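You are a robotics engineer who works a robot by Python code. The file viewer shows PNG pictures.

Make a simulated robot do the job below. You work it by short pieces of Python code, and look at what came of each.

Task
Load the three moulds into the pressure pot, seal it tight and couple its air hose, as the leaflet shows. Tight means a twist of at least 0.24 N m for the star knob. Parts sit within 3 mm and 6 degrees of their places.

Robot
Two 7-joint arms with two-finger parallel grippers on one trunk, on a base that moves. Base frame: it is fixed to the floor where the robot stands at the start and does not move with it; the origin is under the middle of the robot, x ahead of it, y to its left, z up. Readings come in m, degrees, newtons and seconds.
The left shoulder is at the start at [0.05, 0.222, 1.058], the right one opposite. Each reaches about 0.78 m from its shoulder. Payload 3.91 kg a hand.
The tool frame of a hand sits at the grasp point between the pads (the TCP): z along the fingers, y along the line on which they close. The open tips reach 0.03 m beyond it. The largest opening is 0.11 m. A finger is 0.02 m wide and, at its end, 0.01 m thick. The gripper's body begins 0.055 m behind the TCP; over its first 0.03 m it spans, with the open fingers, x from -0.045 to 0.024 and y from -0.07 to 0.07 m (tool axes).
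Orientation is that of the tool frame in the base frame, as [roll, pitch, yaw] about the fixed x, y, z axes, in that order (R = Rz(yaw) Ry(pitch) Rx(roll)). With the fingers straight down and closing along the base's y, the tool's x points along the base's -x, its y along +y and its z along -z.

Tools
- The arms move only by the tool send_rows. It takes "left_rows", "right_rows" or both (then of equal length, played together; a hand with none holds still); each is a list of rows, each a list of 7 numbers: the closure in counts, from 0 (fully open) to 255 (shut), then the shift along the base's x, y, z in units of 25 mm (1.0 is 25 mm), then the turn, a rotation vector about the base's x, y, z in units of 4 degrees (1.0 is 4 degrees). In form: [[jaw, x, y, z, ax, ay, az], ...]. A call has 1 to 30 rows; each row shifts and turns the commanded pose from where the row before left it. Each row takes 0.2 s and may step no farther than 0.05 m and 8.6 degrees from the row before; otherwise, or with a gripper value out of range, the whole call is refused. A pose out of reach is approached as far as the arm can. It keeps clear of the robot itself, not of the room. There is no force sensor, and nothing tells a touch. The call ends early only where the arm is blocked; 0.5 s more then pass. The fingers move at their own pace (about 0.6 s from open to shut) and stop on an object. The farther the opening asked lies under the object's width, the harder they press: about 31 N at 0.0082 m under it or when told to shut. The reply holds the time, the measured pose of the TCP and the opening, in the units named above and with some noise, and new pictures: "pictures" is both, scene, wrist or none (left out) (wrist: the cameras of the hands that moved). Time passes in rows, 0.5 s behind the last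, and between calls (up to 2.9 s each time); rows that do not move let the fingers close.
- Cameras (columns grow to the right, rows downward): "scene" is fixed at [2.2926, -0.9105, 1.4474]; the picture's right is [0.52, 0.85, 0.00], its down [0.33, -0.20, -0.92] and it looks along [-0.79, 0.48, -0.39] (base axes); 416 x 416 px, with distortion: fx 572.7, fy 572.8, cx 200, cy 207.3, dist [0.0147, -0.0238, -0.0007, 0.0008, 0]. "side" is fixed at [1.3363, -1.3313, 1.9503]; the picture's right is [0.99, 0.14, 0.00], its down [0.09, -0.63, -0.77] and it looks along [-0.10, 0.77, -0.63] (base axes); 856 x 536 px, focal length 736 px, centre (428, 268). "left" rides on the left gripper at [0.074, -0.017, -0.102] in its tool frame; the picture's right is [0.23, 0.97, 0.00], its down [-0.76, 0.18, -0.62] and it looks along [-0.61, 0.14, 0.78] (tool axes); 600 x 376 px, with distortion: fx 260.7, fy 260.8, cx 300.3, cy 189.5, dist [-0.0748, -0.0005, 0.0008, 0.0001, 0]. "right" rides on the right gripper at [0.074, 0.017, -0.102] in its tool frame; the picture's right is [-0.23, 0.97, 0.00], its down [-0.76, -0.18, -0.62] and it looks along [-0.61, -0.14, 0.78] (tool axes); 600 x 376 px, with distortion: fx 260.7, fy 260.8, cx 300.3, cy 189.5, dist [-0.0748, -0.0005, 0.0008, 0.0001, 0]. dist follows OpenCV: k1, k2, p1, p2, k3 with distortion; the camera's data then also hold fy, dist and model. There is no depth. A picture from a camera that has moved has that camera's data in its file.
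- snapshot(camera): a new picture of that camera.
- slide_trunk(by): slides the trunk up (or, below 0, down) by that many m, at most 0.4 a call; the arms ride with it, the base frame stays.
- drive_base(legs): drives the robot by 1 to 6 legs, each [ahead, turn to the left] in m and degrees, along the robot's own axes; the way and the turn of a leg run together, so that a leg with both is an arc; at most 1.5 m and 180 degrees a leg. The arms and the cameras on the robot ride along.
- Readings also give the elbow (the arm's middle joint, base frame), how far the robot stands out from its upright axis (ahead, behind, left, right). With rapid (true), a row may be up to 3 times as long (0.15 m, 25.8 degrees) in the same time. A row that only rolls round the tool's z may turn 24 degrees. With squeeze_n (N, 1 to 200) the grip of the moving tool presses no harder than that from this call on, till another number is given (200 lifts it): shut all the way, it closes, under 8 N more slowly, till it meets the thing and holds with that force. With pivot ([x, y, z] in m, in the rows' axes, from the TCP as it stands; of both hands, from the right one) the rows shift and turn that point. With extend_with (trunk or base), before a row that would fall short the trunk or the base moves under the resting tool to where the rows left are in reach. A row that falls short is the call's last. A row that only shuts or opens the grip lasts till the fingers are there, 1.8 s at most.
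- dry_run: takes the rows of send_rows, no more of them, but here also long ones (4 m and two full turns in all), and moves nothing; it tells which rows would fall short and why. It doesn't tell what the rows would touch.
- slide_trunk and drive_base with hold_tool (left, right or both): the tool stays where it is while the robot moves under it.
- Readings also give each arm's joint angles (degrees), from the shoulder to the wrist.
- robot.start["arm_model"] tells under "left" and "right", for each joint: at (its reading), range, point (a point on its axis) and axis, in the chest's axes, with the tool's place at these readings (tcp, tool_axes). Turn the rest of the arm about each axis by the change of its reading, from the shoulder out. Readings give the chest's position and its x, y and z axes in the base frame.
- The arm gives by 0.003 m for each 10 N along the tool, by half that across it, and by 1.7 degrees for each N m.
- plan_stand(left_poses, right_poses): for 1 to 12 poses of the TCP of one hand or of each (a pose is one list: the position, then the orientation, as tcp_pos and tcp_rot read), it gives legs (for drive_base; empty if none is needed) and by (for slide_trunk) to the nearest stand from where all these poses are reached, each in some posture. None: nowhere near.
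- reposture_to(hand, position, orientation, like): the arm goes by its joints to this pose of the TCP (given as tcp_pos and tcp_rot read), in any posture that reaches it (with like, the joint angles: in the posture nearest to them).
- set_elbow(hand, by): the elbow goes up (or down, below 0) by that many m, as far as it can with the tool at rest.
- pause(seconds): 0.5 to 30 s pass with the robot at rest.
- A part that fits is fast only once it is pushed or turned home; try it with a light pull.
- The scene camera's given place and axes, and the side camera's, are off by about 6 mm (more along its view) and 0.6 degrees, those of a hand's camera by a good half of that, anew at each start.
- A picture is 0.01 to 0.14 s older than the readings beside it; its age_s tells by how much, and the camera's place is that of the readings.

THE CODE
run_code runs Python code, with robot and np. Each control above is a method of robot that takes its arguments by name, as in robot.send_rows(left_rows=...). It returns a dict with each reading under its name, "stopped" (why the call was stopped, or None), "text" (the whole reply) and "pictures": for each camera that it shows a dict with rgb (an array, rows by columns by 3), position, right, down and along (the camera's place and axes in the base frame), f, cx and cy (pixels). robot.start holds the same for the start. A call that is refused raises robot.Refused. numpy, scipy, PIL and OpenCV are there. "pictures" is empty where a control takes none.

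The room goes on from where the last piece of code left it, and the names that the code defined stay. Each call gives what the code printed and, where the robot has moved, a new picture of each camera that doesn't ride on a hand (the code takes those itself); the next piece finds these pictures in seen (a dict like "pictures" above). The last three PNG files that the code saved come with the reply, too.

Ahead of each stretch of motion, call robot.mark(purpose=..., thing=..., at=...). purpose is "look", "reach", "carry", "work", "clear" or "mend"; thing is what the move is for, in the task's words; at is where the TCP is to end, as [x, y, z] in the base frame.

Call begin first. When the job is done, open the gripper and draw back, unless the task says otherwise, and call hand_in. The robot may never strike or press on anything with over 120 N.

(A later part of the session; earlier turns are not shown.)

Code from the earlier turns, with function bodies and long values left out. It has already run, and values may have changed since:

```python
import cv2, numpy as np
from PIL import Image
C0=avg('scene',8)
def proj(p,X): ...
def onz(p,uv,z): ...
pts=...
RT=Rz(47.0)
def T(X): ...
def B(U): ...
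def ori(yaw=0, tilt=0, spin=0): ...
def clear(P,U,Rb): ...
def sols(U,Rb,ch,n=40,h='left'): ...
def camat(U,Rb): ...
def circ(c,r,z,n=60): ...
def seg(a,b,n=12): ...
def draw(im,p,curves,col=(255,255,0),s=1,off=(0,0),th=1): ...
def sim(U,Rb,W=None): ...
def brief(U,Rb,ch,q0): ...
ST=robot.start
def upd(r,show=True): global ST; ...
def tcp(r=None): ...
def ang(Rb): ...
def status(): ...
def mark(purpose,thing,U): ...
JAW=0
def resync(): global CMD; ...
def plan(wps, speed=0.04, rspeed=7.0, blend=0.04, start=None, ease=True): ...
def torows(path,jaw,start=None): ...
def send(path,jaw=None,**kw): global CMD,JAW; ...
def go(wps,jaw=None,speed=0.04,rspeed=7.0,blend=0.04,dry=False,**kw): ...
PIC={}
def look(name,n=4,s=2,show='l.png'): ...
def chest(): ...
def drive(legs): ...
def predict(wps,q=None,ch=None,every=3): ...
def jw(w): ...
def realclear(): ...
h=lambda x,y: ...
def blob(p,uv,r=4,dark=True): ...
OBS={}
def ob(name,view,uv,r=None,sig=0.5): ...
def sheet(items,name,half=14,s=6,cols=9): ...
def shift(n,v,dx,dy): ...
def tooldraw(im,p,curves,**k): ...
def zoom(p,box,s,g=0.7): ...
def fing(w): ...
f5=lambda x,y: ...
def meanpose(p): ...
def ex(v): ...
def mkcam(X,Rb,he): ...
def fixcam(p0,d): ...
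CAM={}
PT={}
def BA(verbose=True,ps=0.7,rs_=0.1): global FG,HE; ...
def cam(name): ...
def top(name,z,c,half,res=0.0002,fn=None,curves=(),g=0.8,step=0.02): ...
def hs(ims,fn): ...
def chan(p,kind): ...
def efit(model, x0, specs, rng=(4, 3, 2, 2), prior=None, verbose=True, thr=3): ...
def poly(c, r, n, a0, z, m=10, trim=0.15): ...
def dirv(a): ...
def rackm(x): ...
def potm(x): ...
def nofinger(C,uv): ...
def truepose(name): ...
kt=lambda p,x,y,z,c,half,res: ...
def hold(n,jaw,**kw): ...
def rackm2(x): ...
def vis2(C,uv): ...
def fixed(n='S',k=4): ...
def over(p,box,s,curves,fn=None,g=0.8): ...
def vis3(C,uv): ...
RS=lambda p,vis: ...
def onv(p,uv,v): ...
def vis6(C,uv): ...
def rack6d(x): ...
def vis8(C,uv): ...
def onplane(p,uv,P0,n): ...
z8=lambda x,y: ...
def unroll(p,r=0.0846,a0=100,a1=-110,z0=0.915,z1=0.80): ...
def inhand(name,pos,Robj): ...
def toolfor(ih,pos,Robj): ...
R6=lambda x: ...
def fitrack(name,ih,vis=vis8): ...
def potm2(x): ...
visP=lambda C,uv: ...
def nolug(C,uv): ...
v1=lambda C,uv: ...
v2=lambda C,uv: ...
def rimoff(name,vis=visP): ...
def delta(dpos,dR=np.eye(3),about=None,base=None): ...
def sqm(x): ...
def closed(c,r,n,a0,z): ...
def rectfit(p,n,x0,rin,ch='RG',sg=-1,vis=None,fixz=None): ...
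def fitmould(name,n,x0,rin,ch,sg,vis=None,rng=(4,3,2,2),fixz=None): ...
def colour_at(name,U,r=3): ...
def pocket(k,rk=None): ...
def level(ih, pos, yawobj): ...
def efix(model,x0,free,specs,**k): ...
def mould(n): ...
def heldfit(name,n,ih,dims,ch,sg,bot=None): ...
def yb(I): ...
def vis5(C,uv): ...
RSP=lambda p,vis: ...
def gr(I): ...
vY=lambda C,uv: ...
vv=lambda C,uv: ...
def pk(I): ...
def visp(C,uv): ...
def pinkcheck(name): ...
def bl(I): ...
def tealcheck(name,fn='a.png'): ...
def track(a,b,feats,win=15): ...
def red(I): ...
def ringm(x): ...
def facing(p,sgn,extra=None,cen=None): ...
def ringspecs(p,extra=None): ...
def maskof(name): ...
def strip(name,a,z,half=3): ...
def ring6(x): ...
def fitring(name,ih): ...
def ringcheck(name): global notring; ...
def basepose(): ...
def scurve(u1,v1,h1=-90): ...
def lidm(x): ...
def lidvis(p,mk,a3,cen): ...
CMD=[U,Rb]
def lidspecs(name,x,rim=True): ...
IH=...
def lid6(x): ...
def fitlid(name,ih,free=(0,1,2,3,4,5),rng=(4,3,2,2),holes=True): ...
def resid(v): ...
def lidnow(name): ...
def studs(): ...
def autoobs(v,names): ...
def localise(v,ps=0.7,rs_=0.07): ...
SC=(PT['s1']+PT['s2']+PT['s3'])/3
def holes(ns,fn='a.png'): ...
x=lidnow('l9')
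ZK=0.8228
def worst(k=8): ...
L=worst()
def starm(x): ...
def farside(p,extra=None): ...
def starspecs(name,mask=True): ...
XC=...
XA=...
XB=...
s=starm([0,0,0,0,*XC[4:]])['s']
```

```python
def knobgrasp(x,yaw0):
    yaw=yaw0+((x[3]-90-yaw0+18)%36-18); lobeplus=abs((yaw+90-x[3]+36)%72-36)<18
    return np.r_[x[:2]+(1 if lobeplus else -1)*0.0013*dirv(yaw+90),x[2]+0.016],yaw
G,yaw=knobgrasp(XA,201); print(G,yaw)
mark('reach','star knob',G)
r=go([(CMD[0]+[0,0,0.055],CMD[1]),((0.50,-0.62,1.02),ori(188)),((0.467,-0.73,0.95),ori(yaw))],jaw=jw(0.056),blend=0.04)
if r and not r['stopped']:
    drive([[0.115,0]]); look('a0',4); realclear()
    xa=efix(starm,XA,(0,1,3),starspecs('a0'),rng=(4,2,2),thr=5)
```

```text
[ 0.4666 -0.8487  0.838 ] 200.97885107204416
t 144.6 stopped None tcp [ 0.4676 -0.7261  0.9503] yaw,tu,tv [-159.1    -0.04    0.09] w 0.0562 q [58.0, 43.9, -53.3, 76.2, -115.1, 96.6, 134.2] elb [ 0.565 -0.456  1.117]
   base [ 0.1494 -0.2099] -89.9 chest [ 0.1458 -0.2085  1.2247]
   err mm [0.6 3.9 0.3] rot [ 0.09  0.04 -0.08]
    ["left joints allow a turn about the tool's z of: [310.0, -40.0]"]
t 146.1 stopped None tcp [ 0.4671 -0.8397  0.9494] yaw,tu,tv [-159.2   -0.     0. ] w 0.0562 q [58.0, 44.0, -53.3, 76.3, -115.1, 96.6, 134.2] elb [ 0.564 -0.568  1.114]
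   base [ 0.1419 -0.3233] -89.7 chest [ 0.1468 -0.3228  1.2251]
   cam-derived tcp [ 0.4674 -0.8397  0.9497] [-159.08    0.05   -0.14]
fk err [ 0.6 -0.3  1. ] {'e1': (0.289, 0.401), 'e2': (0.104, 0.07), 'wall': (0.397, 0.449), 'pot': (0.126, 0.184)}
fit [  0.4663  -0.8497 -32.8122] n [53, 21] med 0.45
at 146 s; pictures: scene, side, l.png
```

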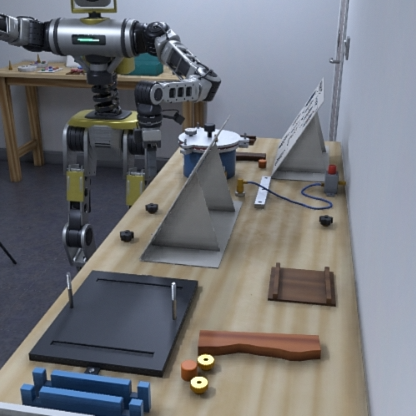

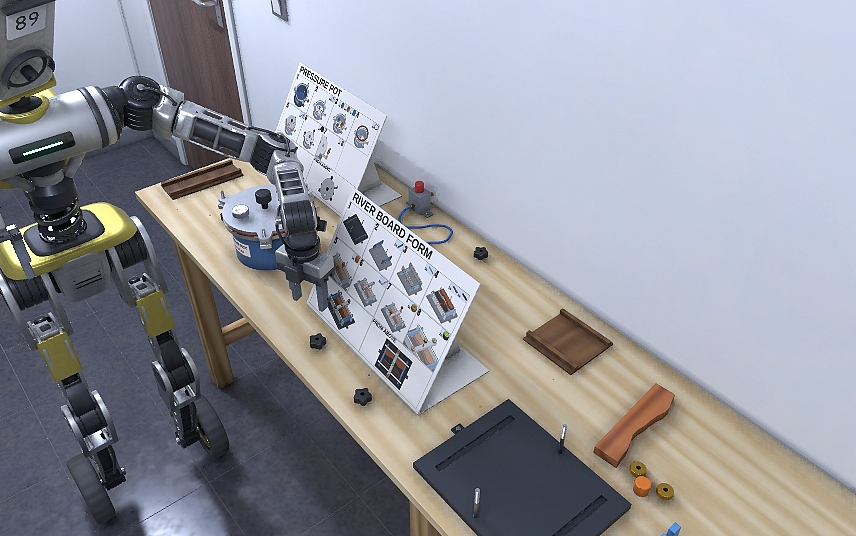

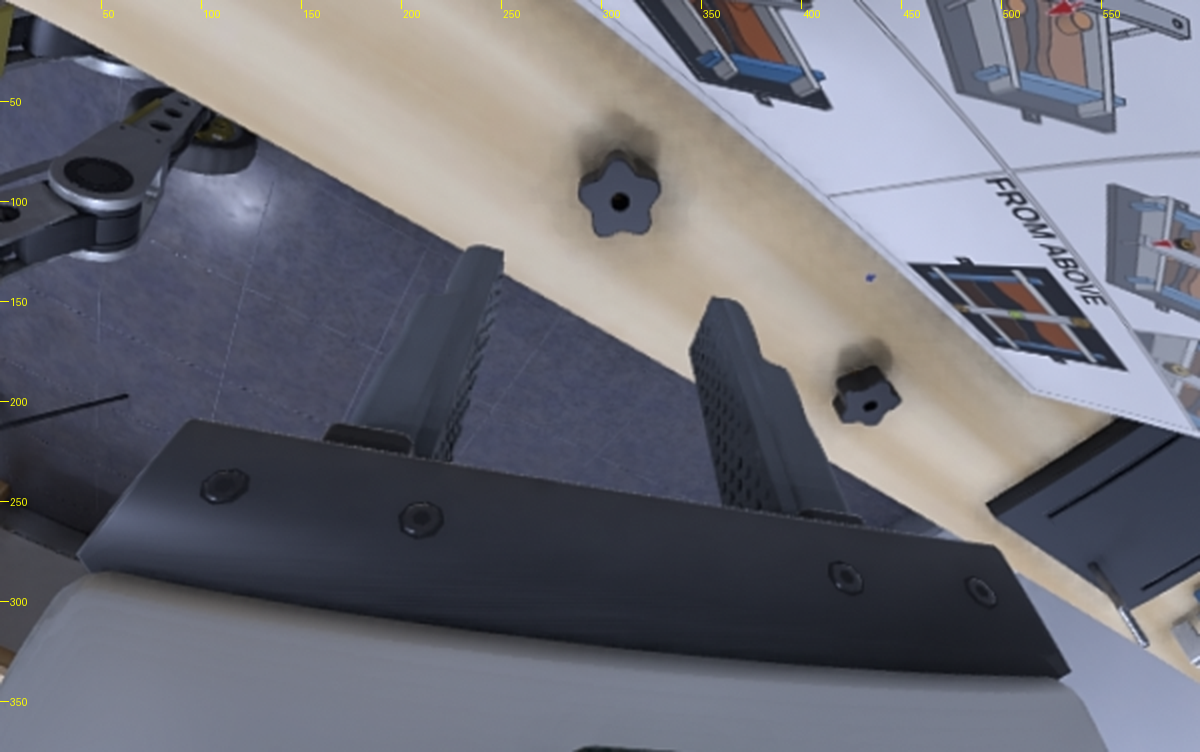

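```python
import inspect
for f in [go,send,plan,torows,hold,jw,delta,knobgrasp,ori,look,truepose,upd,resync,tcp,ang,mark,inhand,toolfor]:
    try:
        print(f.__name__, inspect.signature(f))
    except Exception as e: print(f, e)
print(CMD, JAW)
print(truepose('a0'))
print(xa, XA)
print(knobgrasp(xa,201))
import os; print(os.getcwd())
```

```text
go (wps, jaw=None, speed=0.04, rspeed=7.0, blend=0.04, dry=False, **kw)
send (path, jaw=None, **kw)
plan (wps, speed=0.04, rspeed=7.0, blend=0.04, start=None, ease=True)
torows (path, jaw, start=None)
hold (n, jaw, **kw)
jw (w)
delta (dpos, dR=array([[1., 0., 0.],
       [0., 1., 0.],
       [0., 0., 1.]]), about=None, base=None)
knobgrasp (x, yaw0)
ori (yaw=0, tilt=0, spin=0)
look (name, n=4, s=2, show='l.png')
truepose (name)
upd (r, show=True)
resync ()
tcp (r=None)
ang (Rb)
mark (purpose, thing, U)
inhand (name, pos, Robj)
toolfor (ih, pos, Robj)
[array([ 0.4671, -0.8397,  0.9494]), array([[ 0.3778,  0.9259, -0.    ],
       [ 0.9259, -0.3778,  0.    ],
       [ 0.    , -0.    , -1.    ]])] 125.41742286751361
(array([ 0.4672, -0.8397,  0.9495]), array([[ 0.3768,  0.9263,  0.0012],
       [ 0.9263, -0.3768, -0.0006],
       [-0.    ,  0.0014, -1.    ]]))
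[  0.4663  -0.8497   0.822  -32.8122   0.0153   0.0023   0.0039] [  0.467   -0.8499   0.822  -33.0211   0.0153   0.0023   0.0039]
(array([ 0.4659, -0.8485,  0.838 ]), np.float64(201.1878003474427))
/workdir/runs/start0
at 146 s; pictures: none, as the robot has not moved
```

```python
p=look('a0b',n=4,show=None)
im=over(cam('a0b'),(0,0,600,376),2,[B(c) for c in starm(xa).values()],fn='l.png')
print(ST['left_joint angles'])
print(robot.start['arm_model']['left'])
print({k:v for k,v in ST.items() if k not in('pictures','text')})
```

```text
   cam-derived tcp [ 0.4674 -0.8397  0.9497] [-159.08    0.05   -0.14]
[58.0, 44.0, -53.3, 76.3, -115.1, 96.6, 134.2]
{'at': [132.55, 32.79, -73.41, 105.07, -41.0, 113.07, -91.31], 'range': [[-66.0, 170.0], [-23.0, 147.0], [-147.0, 147.0], [2.0, 144.0], [-164.0, 164.0], [-115.0, 115.0], [-172.0, 172.0]], 'point': [[0.05, 0.1578, 0.0], [0.05, 0.2222, 0.0], [0.1053, 0.2706, 0.0508], [0.2381, 0.3673, 0.1804], [0.253, 0.2889, 0.2306], [0.2573, 0.109, 0.3078], [0.2574, 0.1088, 0.2528]], 'axis': [[0.0, -1.0, 0.0], [-0.6762, 0.0, 0.7367], [-0.6193, -0.5416, -0.5685], [0.762, -0.24, -0.6015], [-0.0217, 0.9188, -0.3942], [0.9997, 0.0245, 0.0019], [-0.002, 0.0025, 1.0]], 'slides': [False, False, False, False, False, False, False], 'tcp': [0.2577, 0.1085, 0.1178], 'tool_axes': [[-1.0, -0.0017, -0.002], [-0.0016, 1.0, -0.0025], [0.002, -0.0025, -1.0]]}
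{'stopped': None, 'time': 146.1, 'left_tcp_pos': [0.9327, -0.2311, 0.9494], 'left_tcp_rot': [-180.0, 0.0, 67.8], 'left_grip_width': 0.0562, 'left_joint angles': [58.0, 44.0, -53.3, 76.3, -115.1, 96.6, 134.2], 'left_elbow': [0.8002, 0.025, 1.1145], 'right_tcp_pos': [0.5672, -0.5981, 1.2539], 'right_tcp_rot': [-180.0, 0.0, 137.1], 'right_grip_width': 0.1103, 'right_joint angles': [110.5, 31.7, -80.1, 70.8, -79.3, 114.9, -137.0], 'right_elbow': [0.3044, -0.5789, 1.3185], 'trunk travel left (down, up)': [-0.467, 0.016], 'robot x, y, heading': [0.3332, -0.1167, -42.7], 'stands out': [0.579, 0.293, 0.488, 0.429], 'chest position': [0.3362, -0.1128, 1.2251], 'chest axes': [[0.7328, -0.6805, -0.0006], [0.6805, 0.7328, 0.0], [0.0004, -0.0004, 1.0]]}
at 146 s; pictures: l.png
```

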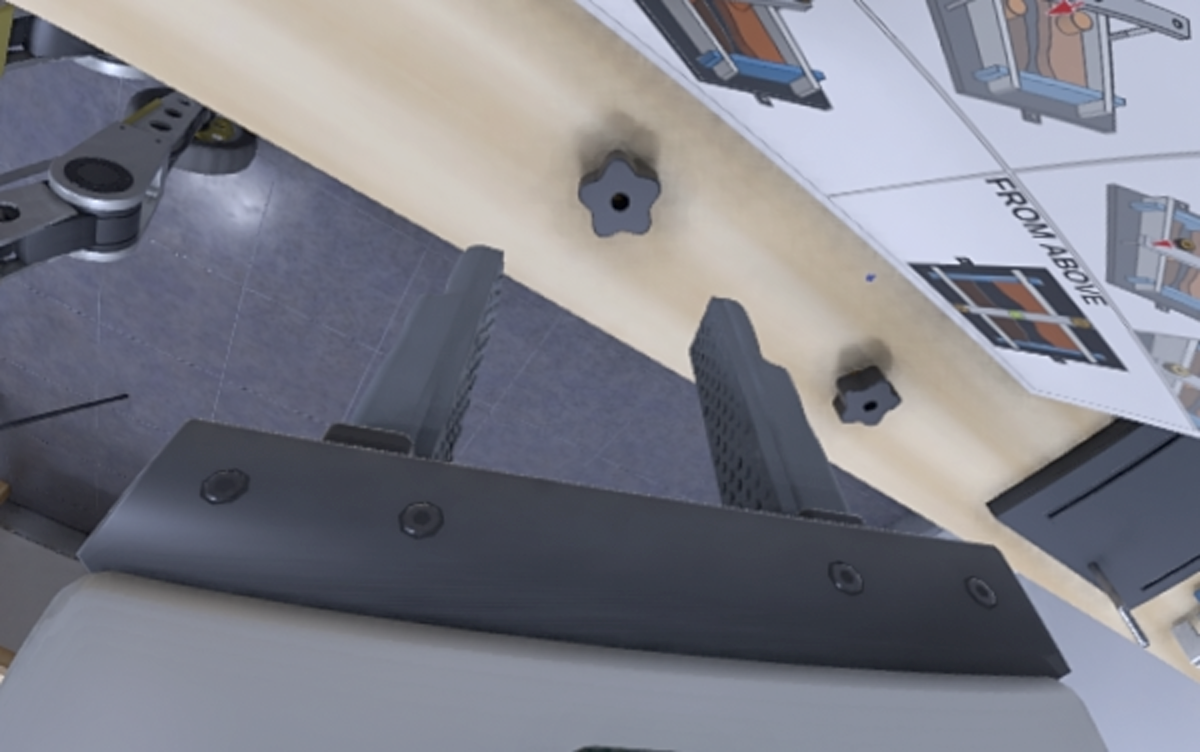

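```python
CMD=[truepose('a0b')[0],ori(ang(truepose('a0b')[1])[0])]
print(CMD[0],ang(CMD[1]))
G,yawA=knobgrasp(xa,201)
mark('reach','star knob',G)
r=go([(G+[0,0,0.04],ori(yawA)),(G,ori(yawA))],jaw=jw(0.05),speed=0.025)
p=look('a1',show=None)
xa1=efix(starm,xa,[0,1,3],starspecs('a1')+starspecs('a0b'))
xa2=efix(starm,xa,[0,1,2,3],starspecs('a1')+starspecs('a0b'))
print(xa1,xa2,truepose('a1')[0],ang(truepose('a1')[1]))
im=over(cam('a1'),(150,50,450,300),4,list(starm(xa2).values()),fn='l.png')
```

```text
[ 0.4672 -0.8397  0.9495] (np.float64(-159.13731619122538), np.float64(-0.0), np.float64(-0.0))
t 147.8 stopped None tcp [ 0.4648 -0.8476  0.8374] yaw,tu,tv [-159.2   -0.     0. ] w 0.0501 q [51.2, 37.0, -56.9, 61.7, -119.8, 81.9, 128.5] elb [ 0.537 -0.57   1.078]
   base [ 0.1419 -0.3238] -89.7 chest [ 0.1468 -0.3227  1.2251]
   err mm [-1.   0.9 -0.6] rot [ 0.    0.   -0.39]
    ["left joints allow a turn about the tool's z of: [300.0, -60.0]"]
   cam-derived tcp [ 0.4654 -0.8473  0.8375] [-159.11    0.02   -0.03]
fit [  0.4662  -0.8499 -32.8681] n [44, 21, 53, 21] med 0.46
fit [  0.4674  -0.8484   0.825  -33.7348] n [52, 21, 52, 21] med 0.44
[  0.4662  -0.8499   0.822  -32.8681   0.0153   0.0023   0.0039] [  0.4674  -0.8484   0.825  -33.7348   0.0153   0.0023   0.0039] [ 0.4651 -0.8474  0.8374] (np.float64(-159.156295812372), np.float64(0.008465066141713235), np.float64(-0.01159331726658892))
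at 148 s; pictures: scene, side, l.png
```

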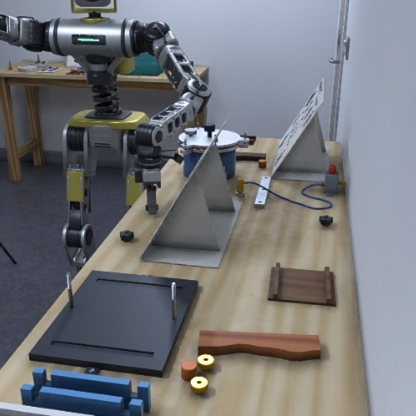

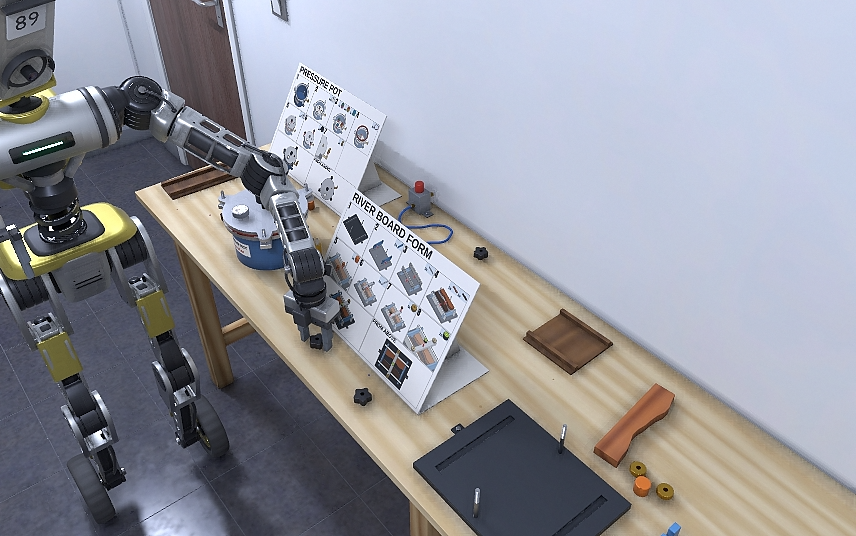

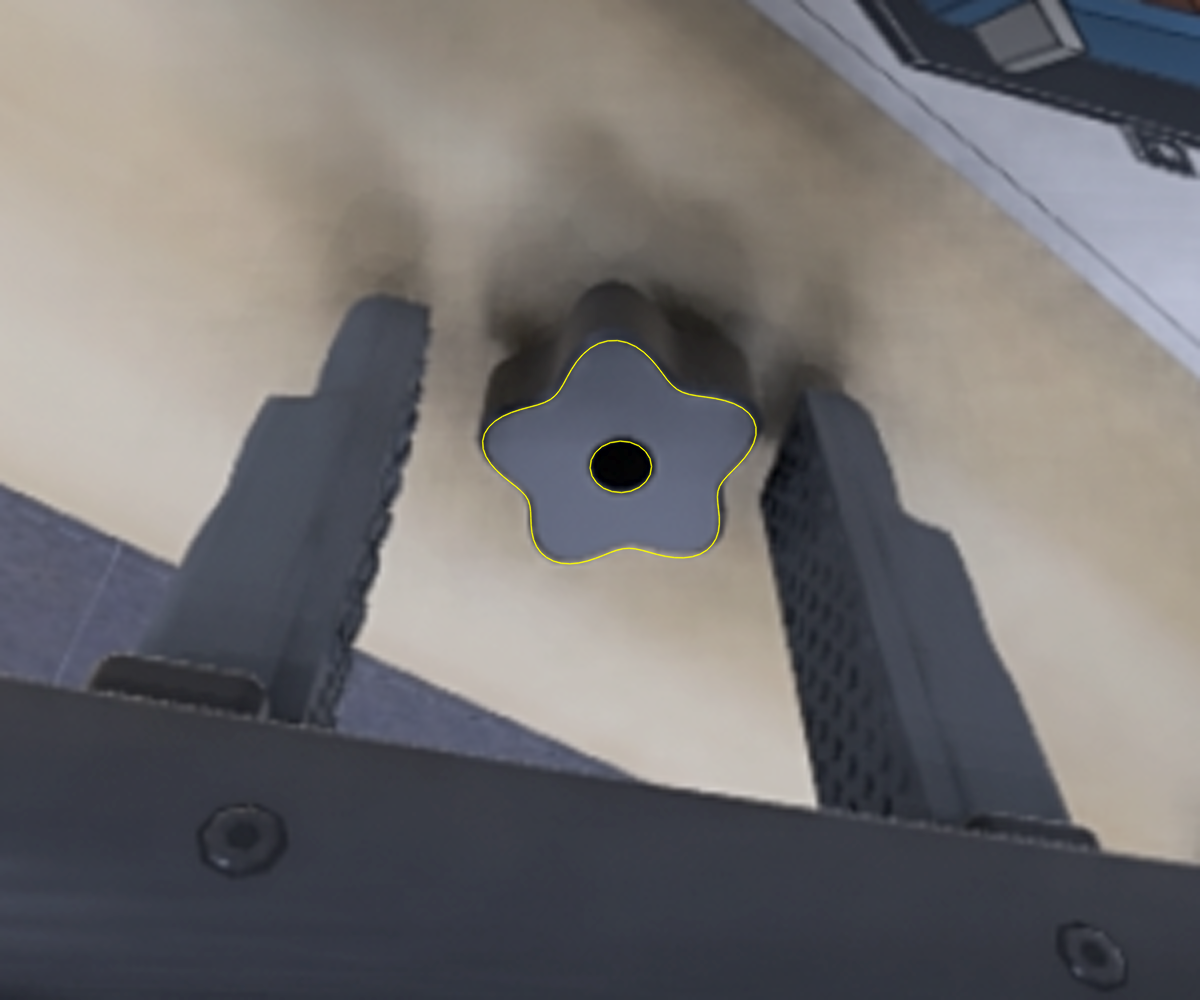

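```python
xa3=efit(starm,xa2,starspecs('a1')+starspecs('a0b')+starspecs('a0'))
print(xa3)
for n in ['a0','a0b','a1']:
    for z in (0.822,0.825):
        x=xa3.copy(); x[2]=z
        y=efix(starm,x,[0,1,3,4,5,6],starspecs(n),verbose=False); print(n,z,y.round(4))
U,Rb=truepose('a1'); Rt=RT.T@Rb
print('in tool',(Rt.T@(xa3[:3]-U)*1000).round(1), knobgrasp(xa3,201))
def star2(x):
    d=starm(x); y=np.array(x); y[2]=x[2]-0.012; d['b']=starm(y)['s']; return d
im=over(cam('a1'),(230,100,380,220),8,list(star2(xa3).values()),fn='l.png',g=0.55)
```

```text
fit [  0.4672  -0.8487   0.8234 -32.9354   0.0162   0.0024   0.004 ] n [52, 21, 53, 21, 53, 21] med 0.12
[  0.4672  -0.8487   0.8234 -32.9354   0.0162   0.0024   0.004 ]
a0 0.822 [  0.4669  -0.849    0.822  -32.8119   0.0163   0.0024   0.004 ]
a0 0.825 [  0.4677  -0.8483   0.825  -32.7798   0.0161   0.0024   0.004 ]
a0b 0.822 [  0.4669  -0.849    0.822  -32.7868   0.0164   0.0024   0.004 ]
a0b 0.825 [  0.4678  -0.8483   0.825  -32.7873   0.0161   0.0024   0.004 ]
a1 0.822 [  0.4663  -0.8493   0.822  -33.2257   0.0162   0.0024   0.0042]
a1 0.825 [  0.4679  -0.8482   0.825  -33.2301   0.0158   0.0023   0.0041]
in tool [ 1.5  2.  14.1] (array([ 0.4668, -0.8475,  0.8394]), np.float64(201.06460368274367))
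at 148 s; pictures: l.png
```

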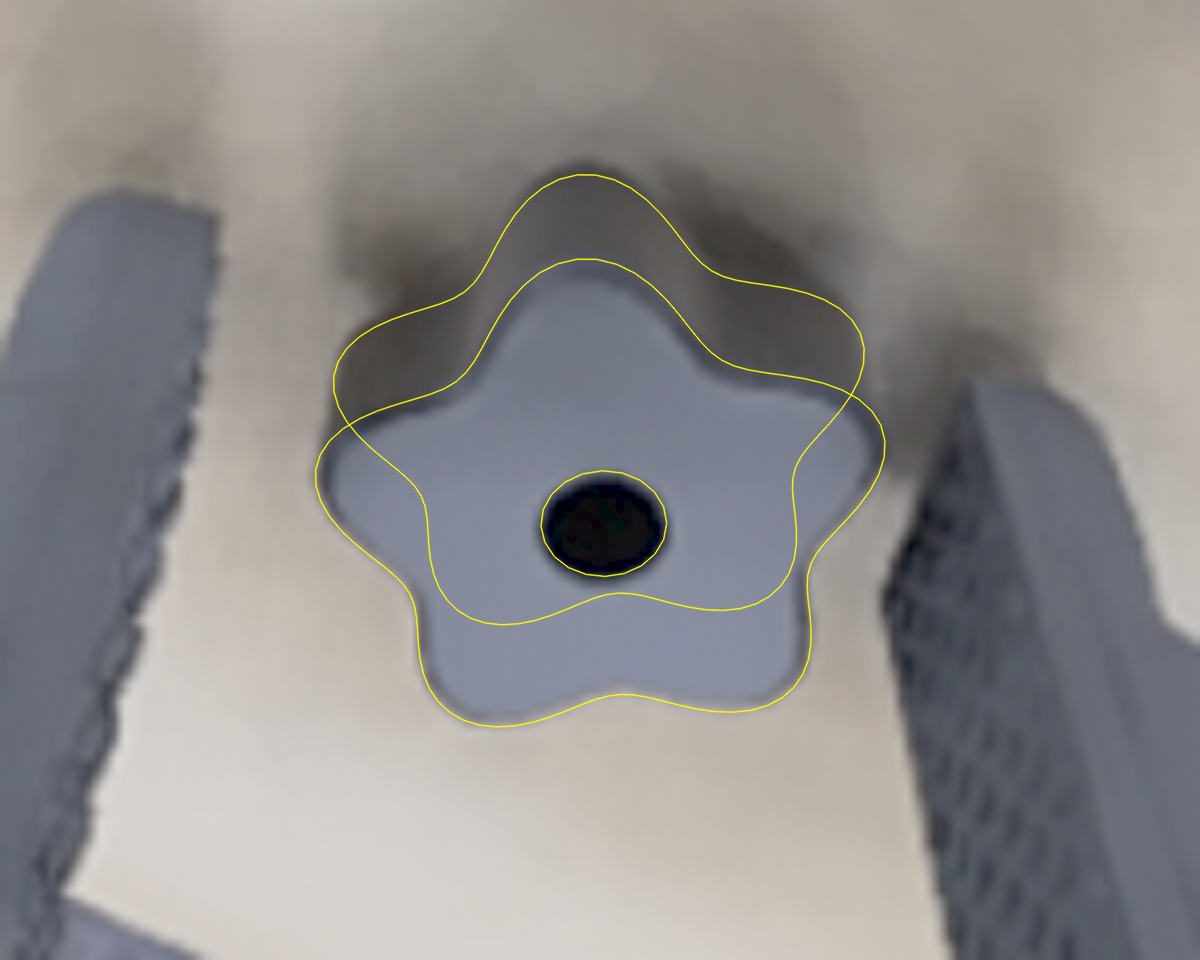

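```python
CMD=[truepose('a1')[0],ori(ang(truepose('a1')[1])[0])]
G,yawA=knobgrasp(xa3,201); G[2]=0.8385
r=send([(G,ori(yawA))]*2,jaw=jw(0.044))
r=hold(3,255)
p=look('a2',show=None)
xa4=efix(starm,xa3,[0,1,3],starspecs('a2'))
U,Rb=truepose('a2'); Rt=RT.T@Rb
print('in tool',(Rt.T@(xa4[:3]-U)*1000).round(1),U,ang(Rb))
im=over(cam('a2'),(200,80,410,250),6,list(star2(xa4).values()),fn='l.png',g=0.55)
```

```text
t 148.9 stopped None tcp [ 0.4671 -0.8465  0.8378] yaw,tu,tv [-158.7    -0.09   -0.04] w 0.0439 q [51.2, 37.2, -56.7, 61.6, -119.8, 82.0, 128.8] elb [ 0.536 -0.57   1.077]
   base [ 0.1418 -0.3238] -89.7 chest [ 0.1469 -0.3227  1.2251]
   err mm [ 0.3  1.  -0.7] rot [-0.04  0.09  0.24]
    ["left joints allow a turn about the tool's z of: [300.0, -60.0]"]
t 149.9 stopped None tcp [ 0.4671 -0.8465  0.8377] yaw,tu,tv [-158.7    -0.09   -0.04] w 0.0343 q [51.2, 37.2, -56.7, 61.6, -119.8, 82.0, 128.7] elb [ 0.536 -0.57   1.077]
   base [ 0.1419 -0.3238] -89.7 chest [ 0.1467 -0.3227  1.2251]
   err mm [ 0.3  1.  -0.8] rot [-0.04  0.09  0.24]
    ["left joints allow a turn about the tool's z of: [300.0, -60.0]"]
   cam-derived tcp [ 0.4694 -0.8478  0.8384] [-158.53    0.07   -0.13]
fit [  0.4677  -0.8472 -32.8591] n [35, 21] med 0.24
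in tool [-0.5 -0.2 14.7] [ 0.4682 -0.8472  0.8381] (np.float64(-158.61394633079755), np.float64(-0.011554509143340809), np.float64(-0.08076476358562938))
at 150 s; pictures: scene, side, l.png
```

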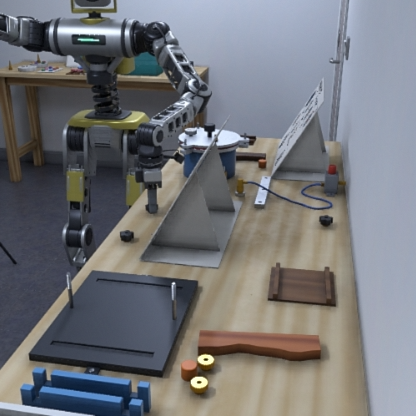

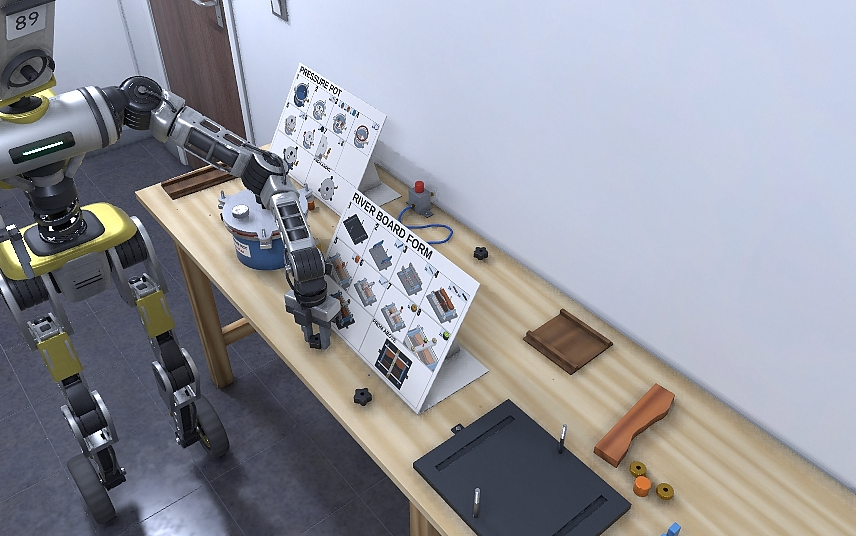

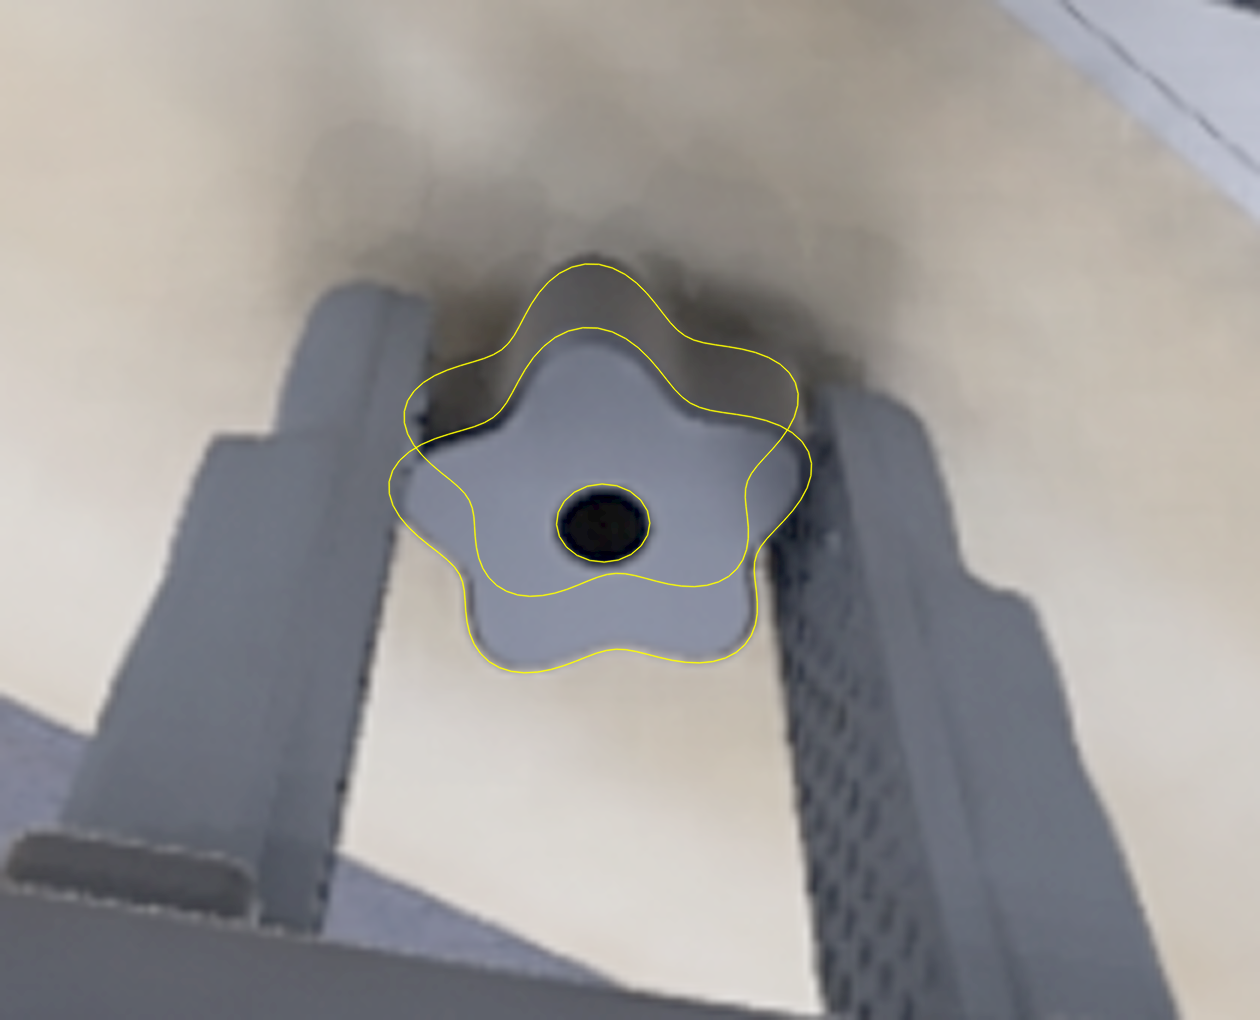

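```python
ihA=Rt.T@(xa4[:3]-U)
for yaw in (180,200,220,240):
    wps=[(np.r_[G[:2],0.90],ori(201)),([0.47,-0.72,1.015],ori(yaw)),([0.506,-0.5805,1.017],ori(yaw))]
    d=robot.dry_run(left_rows=torows(plan(wps),255)[:30])
    print(yaw,d['text'][:400])
```

```text
180 every row is in reach
200 every row is in reach
220 every row is in reach
240 left hand would fall short: row 8, 9, 10, 11 (row 8: joint 6, 7 at its end (1 is at the shoulder); short by 0.027 m and 6.0 degrees; another posture of the arm reaches the last pose; with extend_with the robot looks for a place from which the rows are in reach)
at 150 s; pictures: scene, side
```

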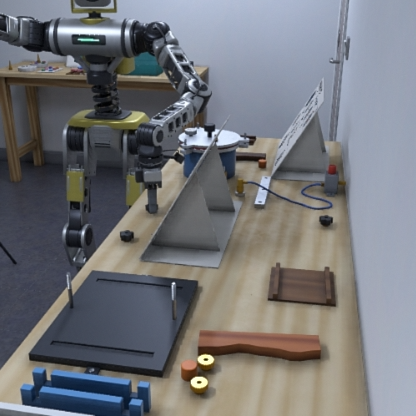

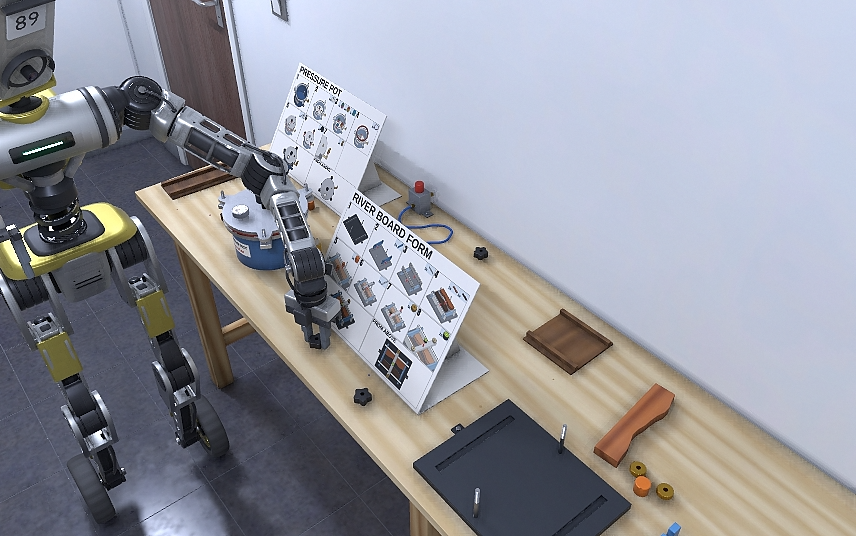

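```python
for yaw in (185,200):
    wps=[(np.r_[G[:2],0.90],ori(201)),([0.47,-0.72,1.015],ori(yaw)),([0.506,-0.5805,1.017],ori(yaw)),([0.506,-0.5805,0.965],ori(yaw))]
    predict(wps,every=2); print()
```

```text
[ 0.467 -0.844  0.891] [  54.   41.  -55.   70. -118.   89.  132.] err 0.0000 elbow [ 0.552 -0.569  1.096] {'e1': 0.29, 'e2': 0.042, 'wall': 0.41, 'pot': 0.099}
[ 0.468 -0.798  0.945] [  53.   51.  -53.   89. -113.   96.  134.] err 0.0000 elbow [ 0.591 -0.538  1.114] {'e1': 0.261, 'e2': 0.065, 'wall': 0.371, 'pot': 0.128}
[ 0.47  -0.743  0.994] [  51.   61.  -49.  106. -105.  100.  134.] err 0.0000 elbow [ 0.623 -0.502  1.138] {'e1': 0.244, 'e2': 0.088, 'wall': 0.339, 'pot': 0.127}
[ 0.481 -0.678  1.016] [ 46.  75. -45. 120. -98.  97. 136.] err 0.0000 elbow [ 0.653 -0.448  1.172] {'e1': 0.235, 'e2': 0.094, 'wall': 0.31, 'pot': 0.121}
[ 0.499 -0.606  1.017] [ 39.  96. -45. 133. -91.  82. 135.] err 0.0001 elbow [ 0.667 -0.373  1.245] {'e1': 0.26, 'e2': 0.123, 'wall': 0.295, 'pot': 0.117}
[ 0.506 -0.58   0.978] [ 34. 101. -53. 136. -97.  71. 135.] err 0.0000 elbow [ 0.664 -0.359  1.265] {'e1': 0.273, 'e2': 0.115, 'wall': 0.298, 'pot': 0.078}
[ 0.506 -0.58   0.965] [  33.  100.  -54.  135. -100.   69.  135.] err 0.0000 elbow [ 0.665 -0.363  1.26 ] {'e1': 0.269, 'e2': 0.11, 'wall': 0.297, 'pot': 0.065}

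[ 0.467 -0.844  0.891] [  54.   41.  -55.   70. -118.   89.  132.] err 0.0000 elbow [ 0.552 -0.569  1.096] {'e1': 0.29, 'e2': 0.042, 'wall': 0.41, 'pot': 0.099}
[ 0.468 -0.798  0.945] [  52.   51.  -52.   89. -113.   96.  139.] err 0.0000 elbow [ 0.59  -0.537  1.112] {'e1': 0.261, 'e2': 0.066, 'wall': 0.372, 'pot': 0.127}
[ 0.47  -0.743  0.994] [  50.   61.  -48.  106. -106.  101.  146.] err 0.0000 elbow [ 0.622 -0.502  1.135] {'e1': 0.244, 'e2': 0.089, 'wall': 0.34, 'pot': 0.129}
[ 0.481 -0.678  1.016] [ 45.  74. -43. 120. -98.  98. 151.] err 0.0000 elbow [ 0.652 -0.448  1.169] {'e1': 0.234, 'e2': 0.105, 'wall': 0.31, 'pot': 0.123}
[ 0.499 -0.606  1.017] [ 37.  96. -43. 133. -91.  82. 150.] err 0.0001 elbow [ 0.667 -0.374  1.247] {'e1': 0.261, 'e2': 0.116, 'wall': 0.296, 'pot': 0.117}
[ 0.506 -0.58   0.978] [ 32. 101. -51. 136. -97.  70. 150.] err 0.0000 elbow [ 0.664 -0.36   1.267] {'e1': 0.275, 'e2': 0.113, 'wall': 0.298, 'pot': 0.078}
[ 0.506 -0.58   0.965] [  30.  100.  -52.  135. -100.   69.  151.] err 0.0000 elbow [ 0.665 -0.364  1.262] {'e1': 0.271, 'e2': 0.109, 'wall': 0.297, 'pot': 0.065}

at 150 s; pictures: none, as the robot has not moved
```

```python
CMD=[G+[0.0005,0.0007,-0.0005],ori(201.3)]
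mark('carry','star knob',[0.506,-0.5805,0.975])
r=go([(np.r_[G[:2],0.90],ori(201)),([0.47,-0.72,1.015],ori(205)),([0.506,-0.5805,1.022],ori(207))],jaw=255)
p=look('a3',show='l.png')
```

```text
t 152.6 stopped None tcp [ 0.5068 -0.5815  1.0218] yaw,tu,tv [-152.9     0.05   -0.09] w 0.0343 q [36.9, 104.2, -46.0, 137.1, -88.2, 76.2, 154.5] elb [ 0.659 -0.348  1.277]
   base [ 0.1418 -0.3238] -89.7 chest [ 0.1468 -0.3228  1.2251]
   err mm [ 0.8 -1.  -0.2] rot [-0.09 -0.05  0.1 ]
    ["left joints allow a turn about the tool's z of: [320.0, -10.0]"]
   cam-derived tcp [ 0.5083 -0.5814  1.0216] [-152.77    0.2    -0.05]
at 153 s; pictures: scene, side, l.png
```

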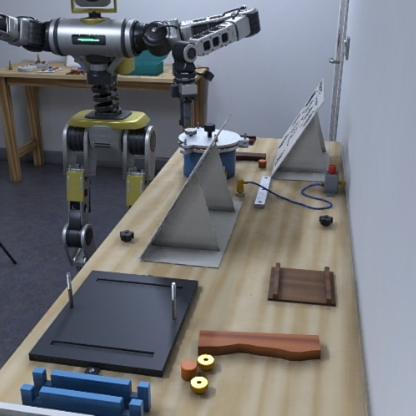

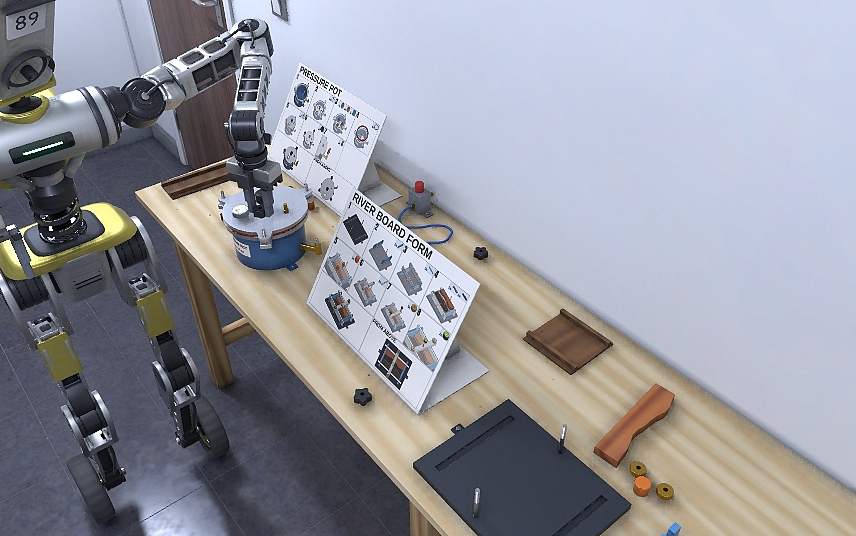

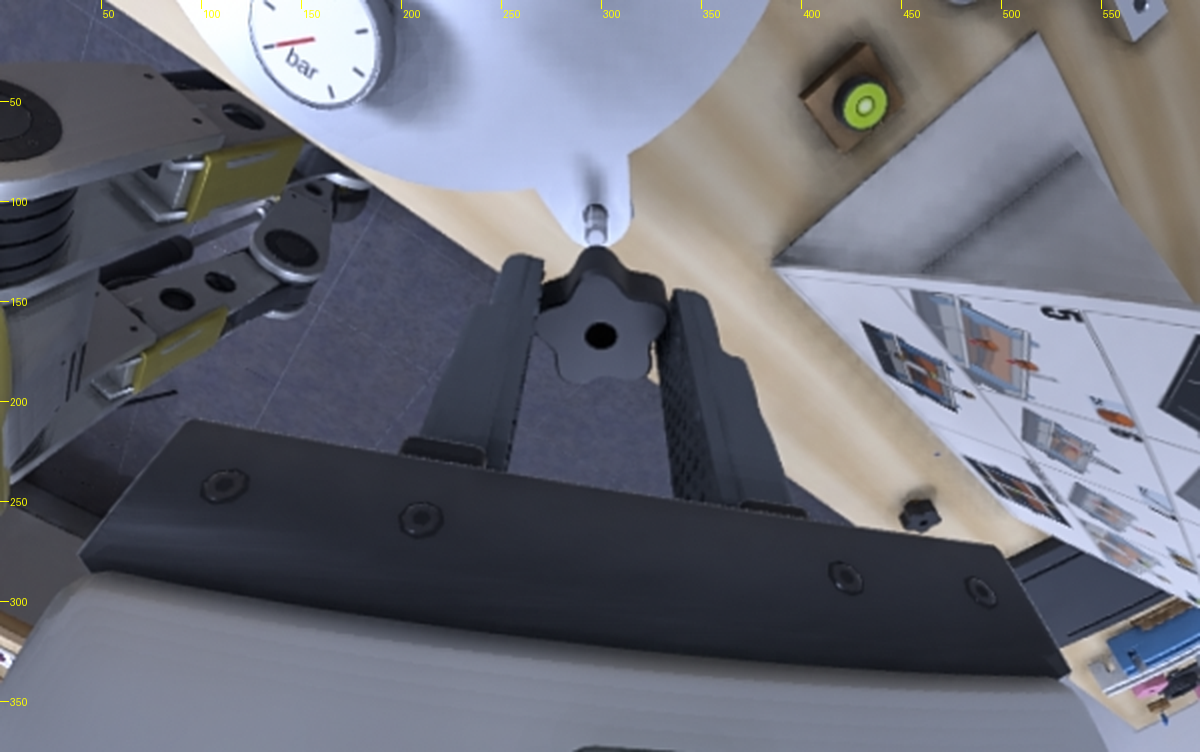

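```python
p=cam('a3'); U,Rb=truepose('a3'); Rt=RT.T@Rb
xk=xa4.copy(); xk[:3]=U+Rt@ihA; xk[3]=xa4[3]+(ang(Rb)[0]-ang(truepose('a2')[1])[0])
xk=efix(starm,xk,[0,1],[(p,'h','gray',1,None)])
print('knob in tool',(Rt.T@(xk[:3]-U)*1000).round(2),U,ang(Rb))
s=np.array(PT['s1'])
cur=[circ(s[:2],0.004,s[2],20),circ(s[:2],0.004,0.926,20),starm(xk)['h']]
im=over(p,(275,85,325,180),12,cur,fn='l.png',g=1.0)
Image.fromarray(np.hstack([zoom(p,(275,85,325,180),12,1.0),im])).save('l.png')
```

```text
fit [ 0.5067 -0.5819] n [21] med 0.24
knob in tool [-1.   -0.04 14.69] [ 0.5076 -0.5814  1.0217] (np.float64(-152.834138122781), np.float64(0.12118429989724026), np.float64(-0.06751757493297422))
at 153 s; pictures: l.png
```

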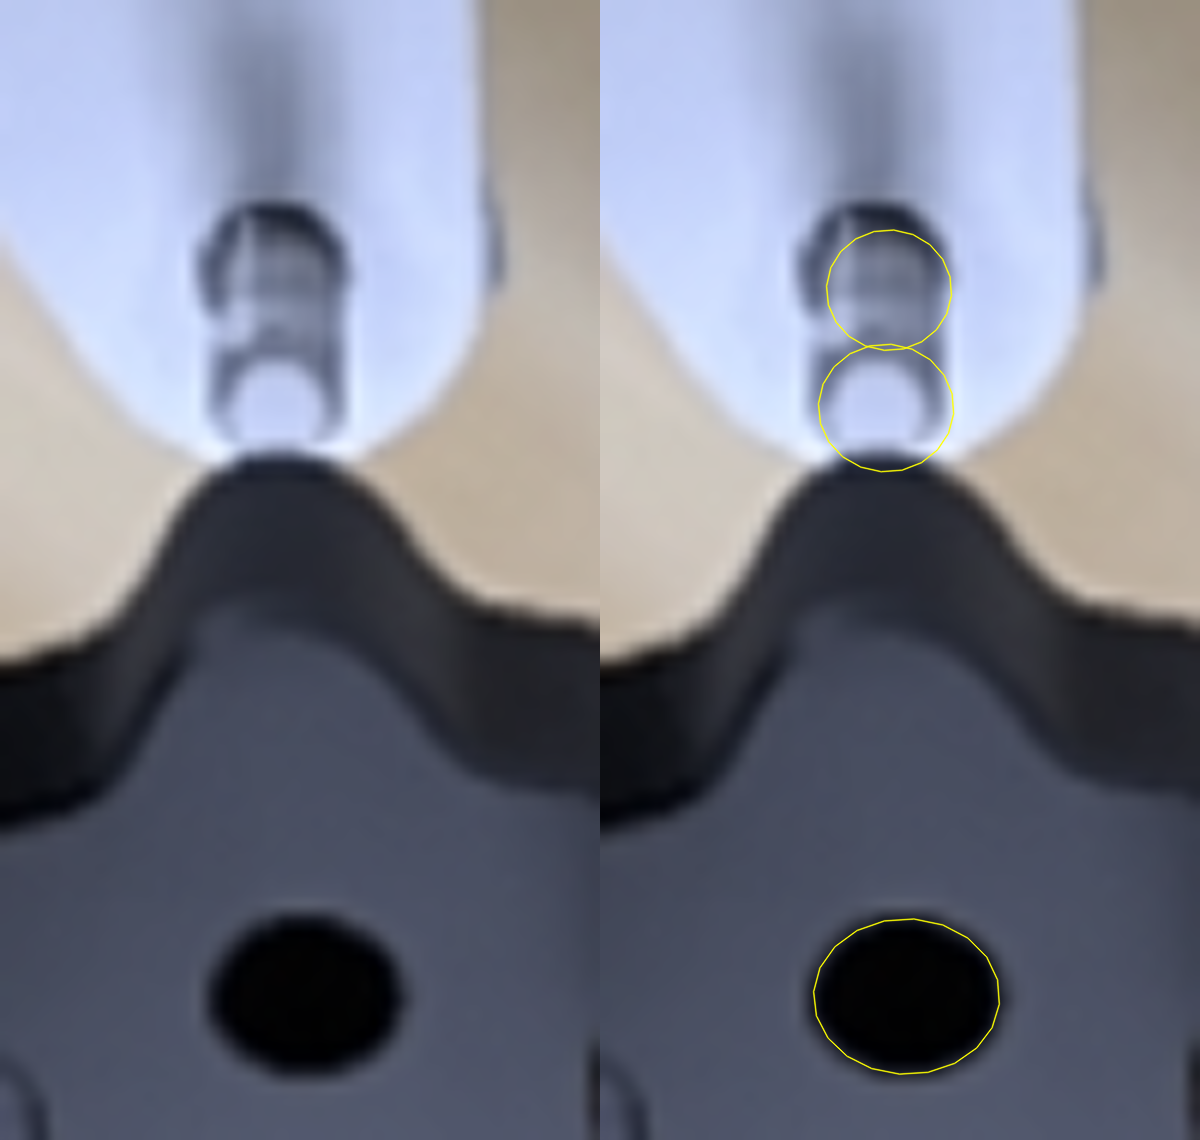

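```python
def zp(x,y,box,s): return (box[0]+(x+0.5)/s-0.5, box[1]+(y+0.5)/s-0.5)
tip=T(onz(p,zp(278,404,(275,85),12),0.9448)); print(tip, xk[:3])
ihA=Rt.T@(xk[:3]-U)
off=tip[:2]-xk[:2]; print(off*1000)
# remove the effect of the slight tilt reading: use commanded vertical
C0=CMD[0].copy(); C0[:2]+=off
S1C=C0.copy()
r=go([(np.r_[C0[:2],1.0],CMD[1]),(np.r_[C0[:2],0.985],CMD[1])],jaw=255,speed=0.02)
r=send([(np.r_[C0[:2],z],CMD[1]) for z in (0.982,0.979,0.976)],255)
p=look('a4',show=None)
Image.fromarray(zoom(cam('a4'),(200,60,400,220),5,0.8)).save('l.png')
```

```text
[ 0.5059 -0.58    0.9448] [ 0.5067 -0.5819  1.007 ]
[-0.792   1.8852]
t 153.9 stopped None tcp [ 0.5062 -0.5797  0.9854] yaw,tu,tv [-152.9    -0.04   -0.13] w 0.0343 q [33.1, 101.8, -50.5, 136.7, -95.6, 71.3, 156.7] elb [ 0.663 -0.358  1.269]
   base [ 0.1419 -0.3238] -89.7 chest [ 0.1468 -0.3228  1.2251]
   err mm [ 1.  -1.1  0.4] rot [-0.13  0.04  0.1 ]
    ["left joints allow a turn about the tool's z of: [320.0, -10.0]"]
t 154.8 stopped None tcp [ 0.5063 -0.5793  0.9774] yaw,tu,tv [-152.9     0.05   -0.09] w 0.0343 q [32.1, 101.1, -51.5, 136.3, -97.3, 70.2, 157.1] elb [ 0.661 -0.36   1.266]
   base [ 0.1418 -0.3238] -89.7 chest [ 0.1469 -0.3227  1.2251]
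   err mm [ 1.  -0.6  1.4] rot [-0.09 -0.05  0.1 ]
    ["left joints allow a turn about the tool's z of: [330.0, -10.0]"]
   cam-derived tcp [ 0.5063 -0.5794  0.9768] [-152.7     0.11   -0.06]
at 155 s; pictures: scene, side, l.png
```

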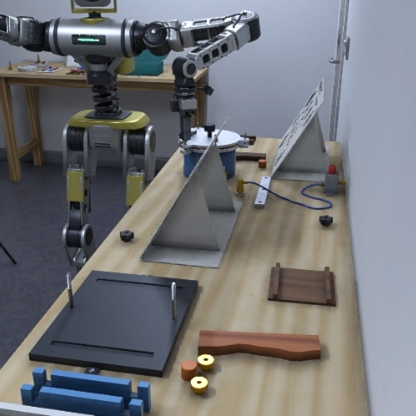

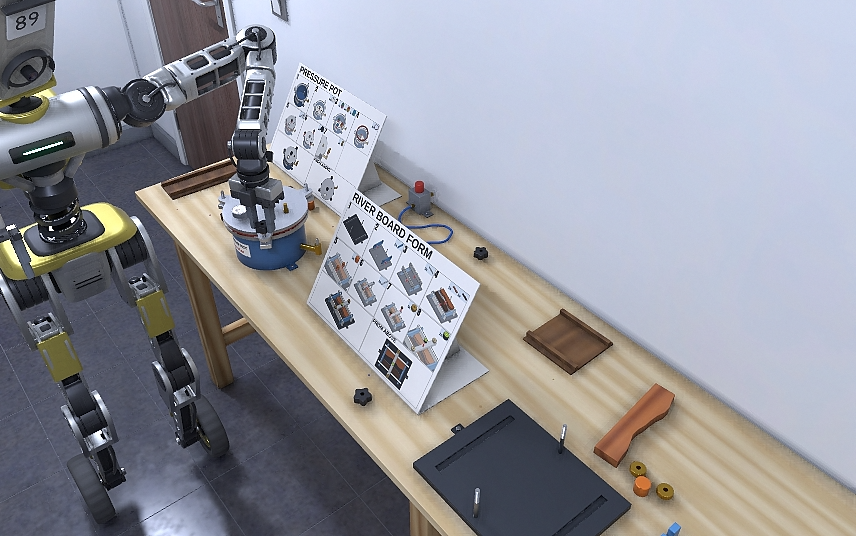

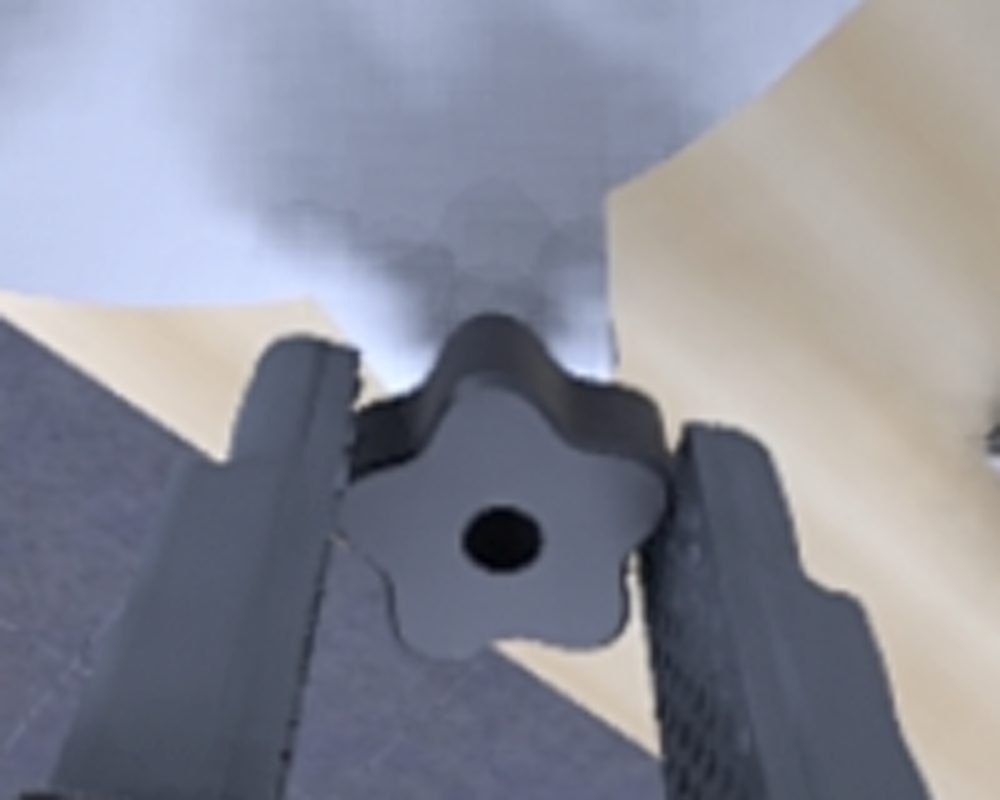

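```python
def rep(name,n=6):
    p=look(name,n=n,show=None); U,Rb=truepose(name); Rt=RT.T@Rb
    x=xa3.copy(); x[:3]=U+Rt@IH; 
    x=efix(starm,x,[0,1],[(cam(name),'h','gray',1,None)],verbose=False)
    print('  true',U.round(4),np.round(ang(Rb),2),'cmd',CMD[0].round(4),round(ang(CMD[1])[0],2),'hole in tool',(Rt.T@(x[:3]-U)*1000).round(2))
    return x
IH=ihA.copy()
rep('a4')
r=send([(np.r_[C0[:2],z],CMD[1]) for z in (0.974,0.972)],255)
x=rep('a5')
```

```text
cam-derived tcp [ 0.5063 -0.5794  0.9768] [-152.7     0.11   -0.06]
  true [ 0.5063 -0.5793  0.9771] [-152.8     0.08   -0.07] cmd [ 0.5052 -0.5786  0.976 ] -153.0 hole in tool [-1.   -0.03 14.69]
t 155.5 stopped None tcp [ 0.5067 -0.5802  0.9724] yaw,tu,tv [-152.9     0.18   -0.13] w 0.0343 q [31.7, 100.6, -51.8, 136.2, -98.2, 70.1, 157.6] elb [ 0.664 -0.358  1.265]
   base [ 0.1419 -0.3238] -89.7 chest [ 0.1471 -0.3227  1.2251]
   err mm [ 1.5 -1.6  0.4] rot [-0.13 -0.18  0.1 ]
    ["left joints allow a turn about the tool's z of: [330.0, -10.0]"]
   cam-derived tcp [ 0.5061 -0.5802  0.9729] [-152.71    0.38   -0.07]
  true [ 0.5064 -0.5802  0.9726] [-152.81    0.28   -0.1 ] cmd [ 0.5052 -0.5786  0.972 ] -153.0 hole in tool [-0.99 -0.05 14.69]
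at 156 s; pictures: scene, side
```

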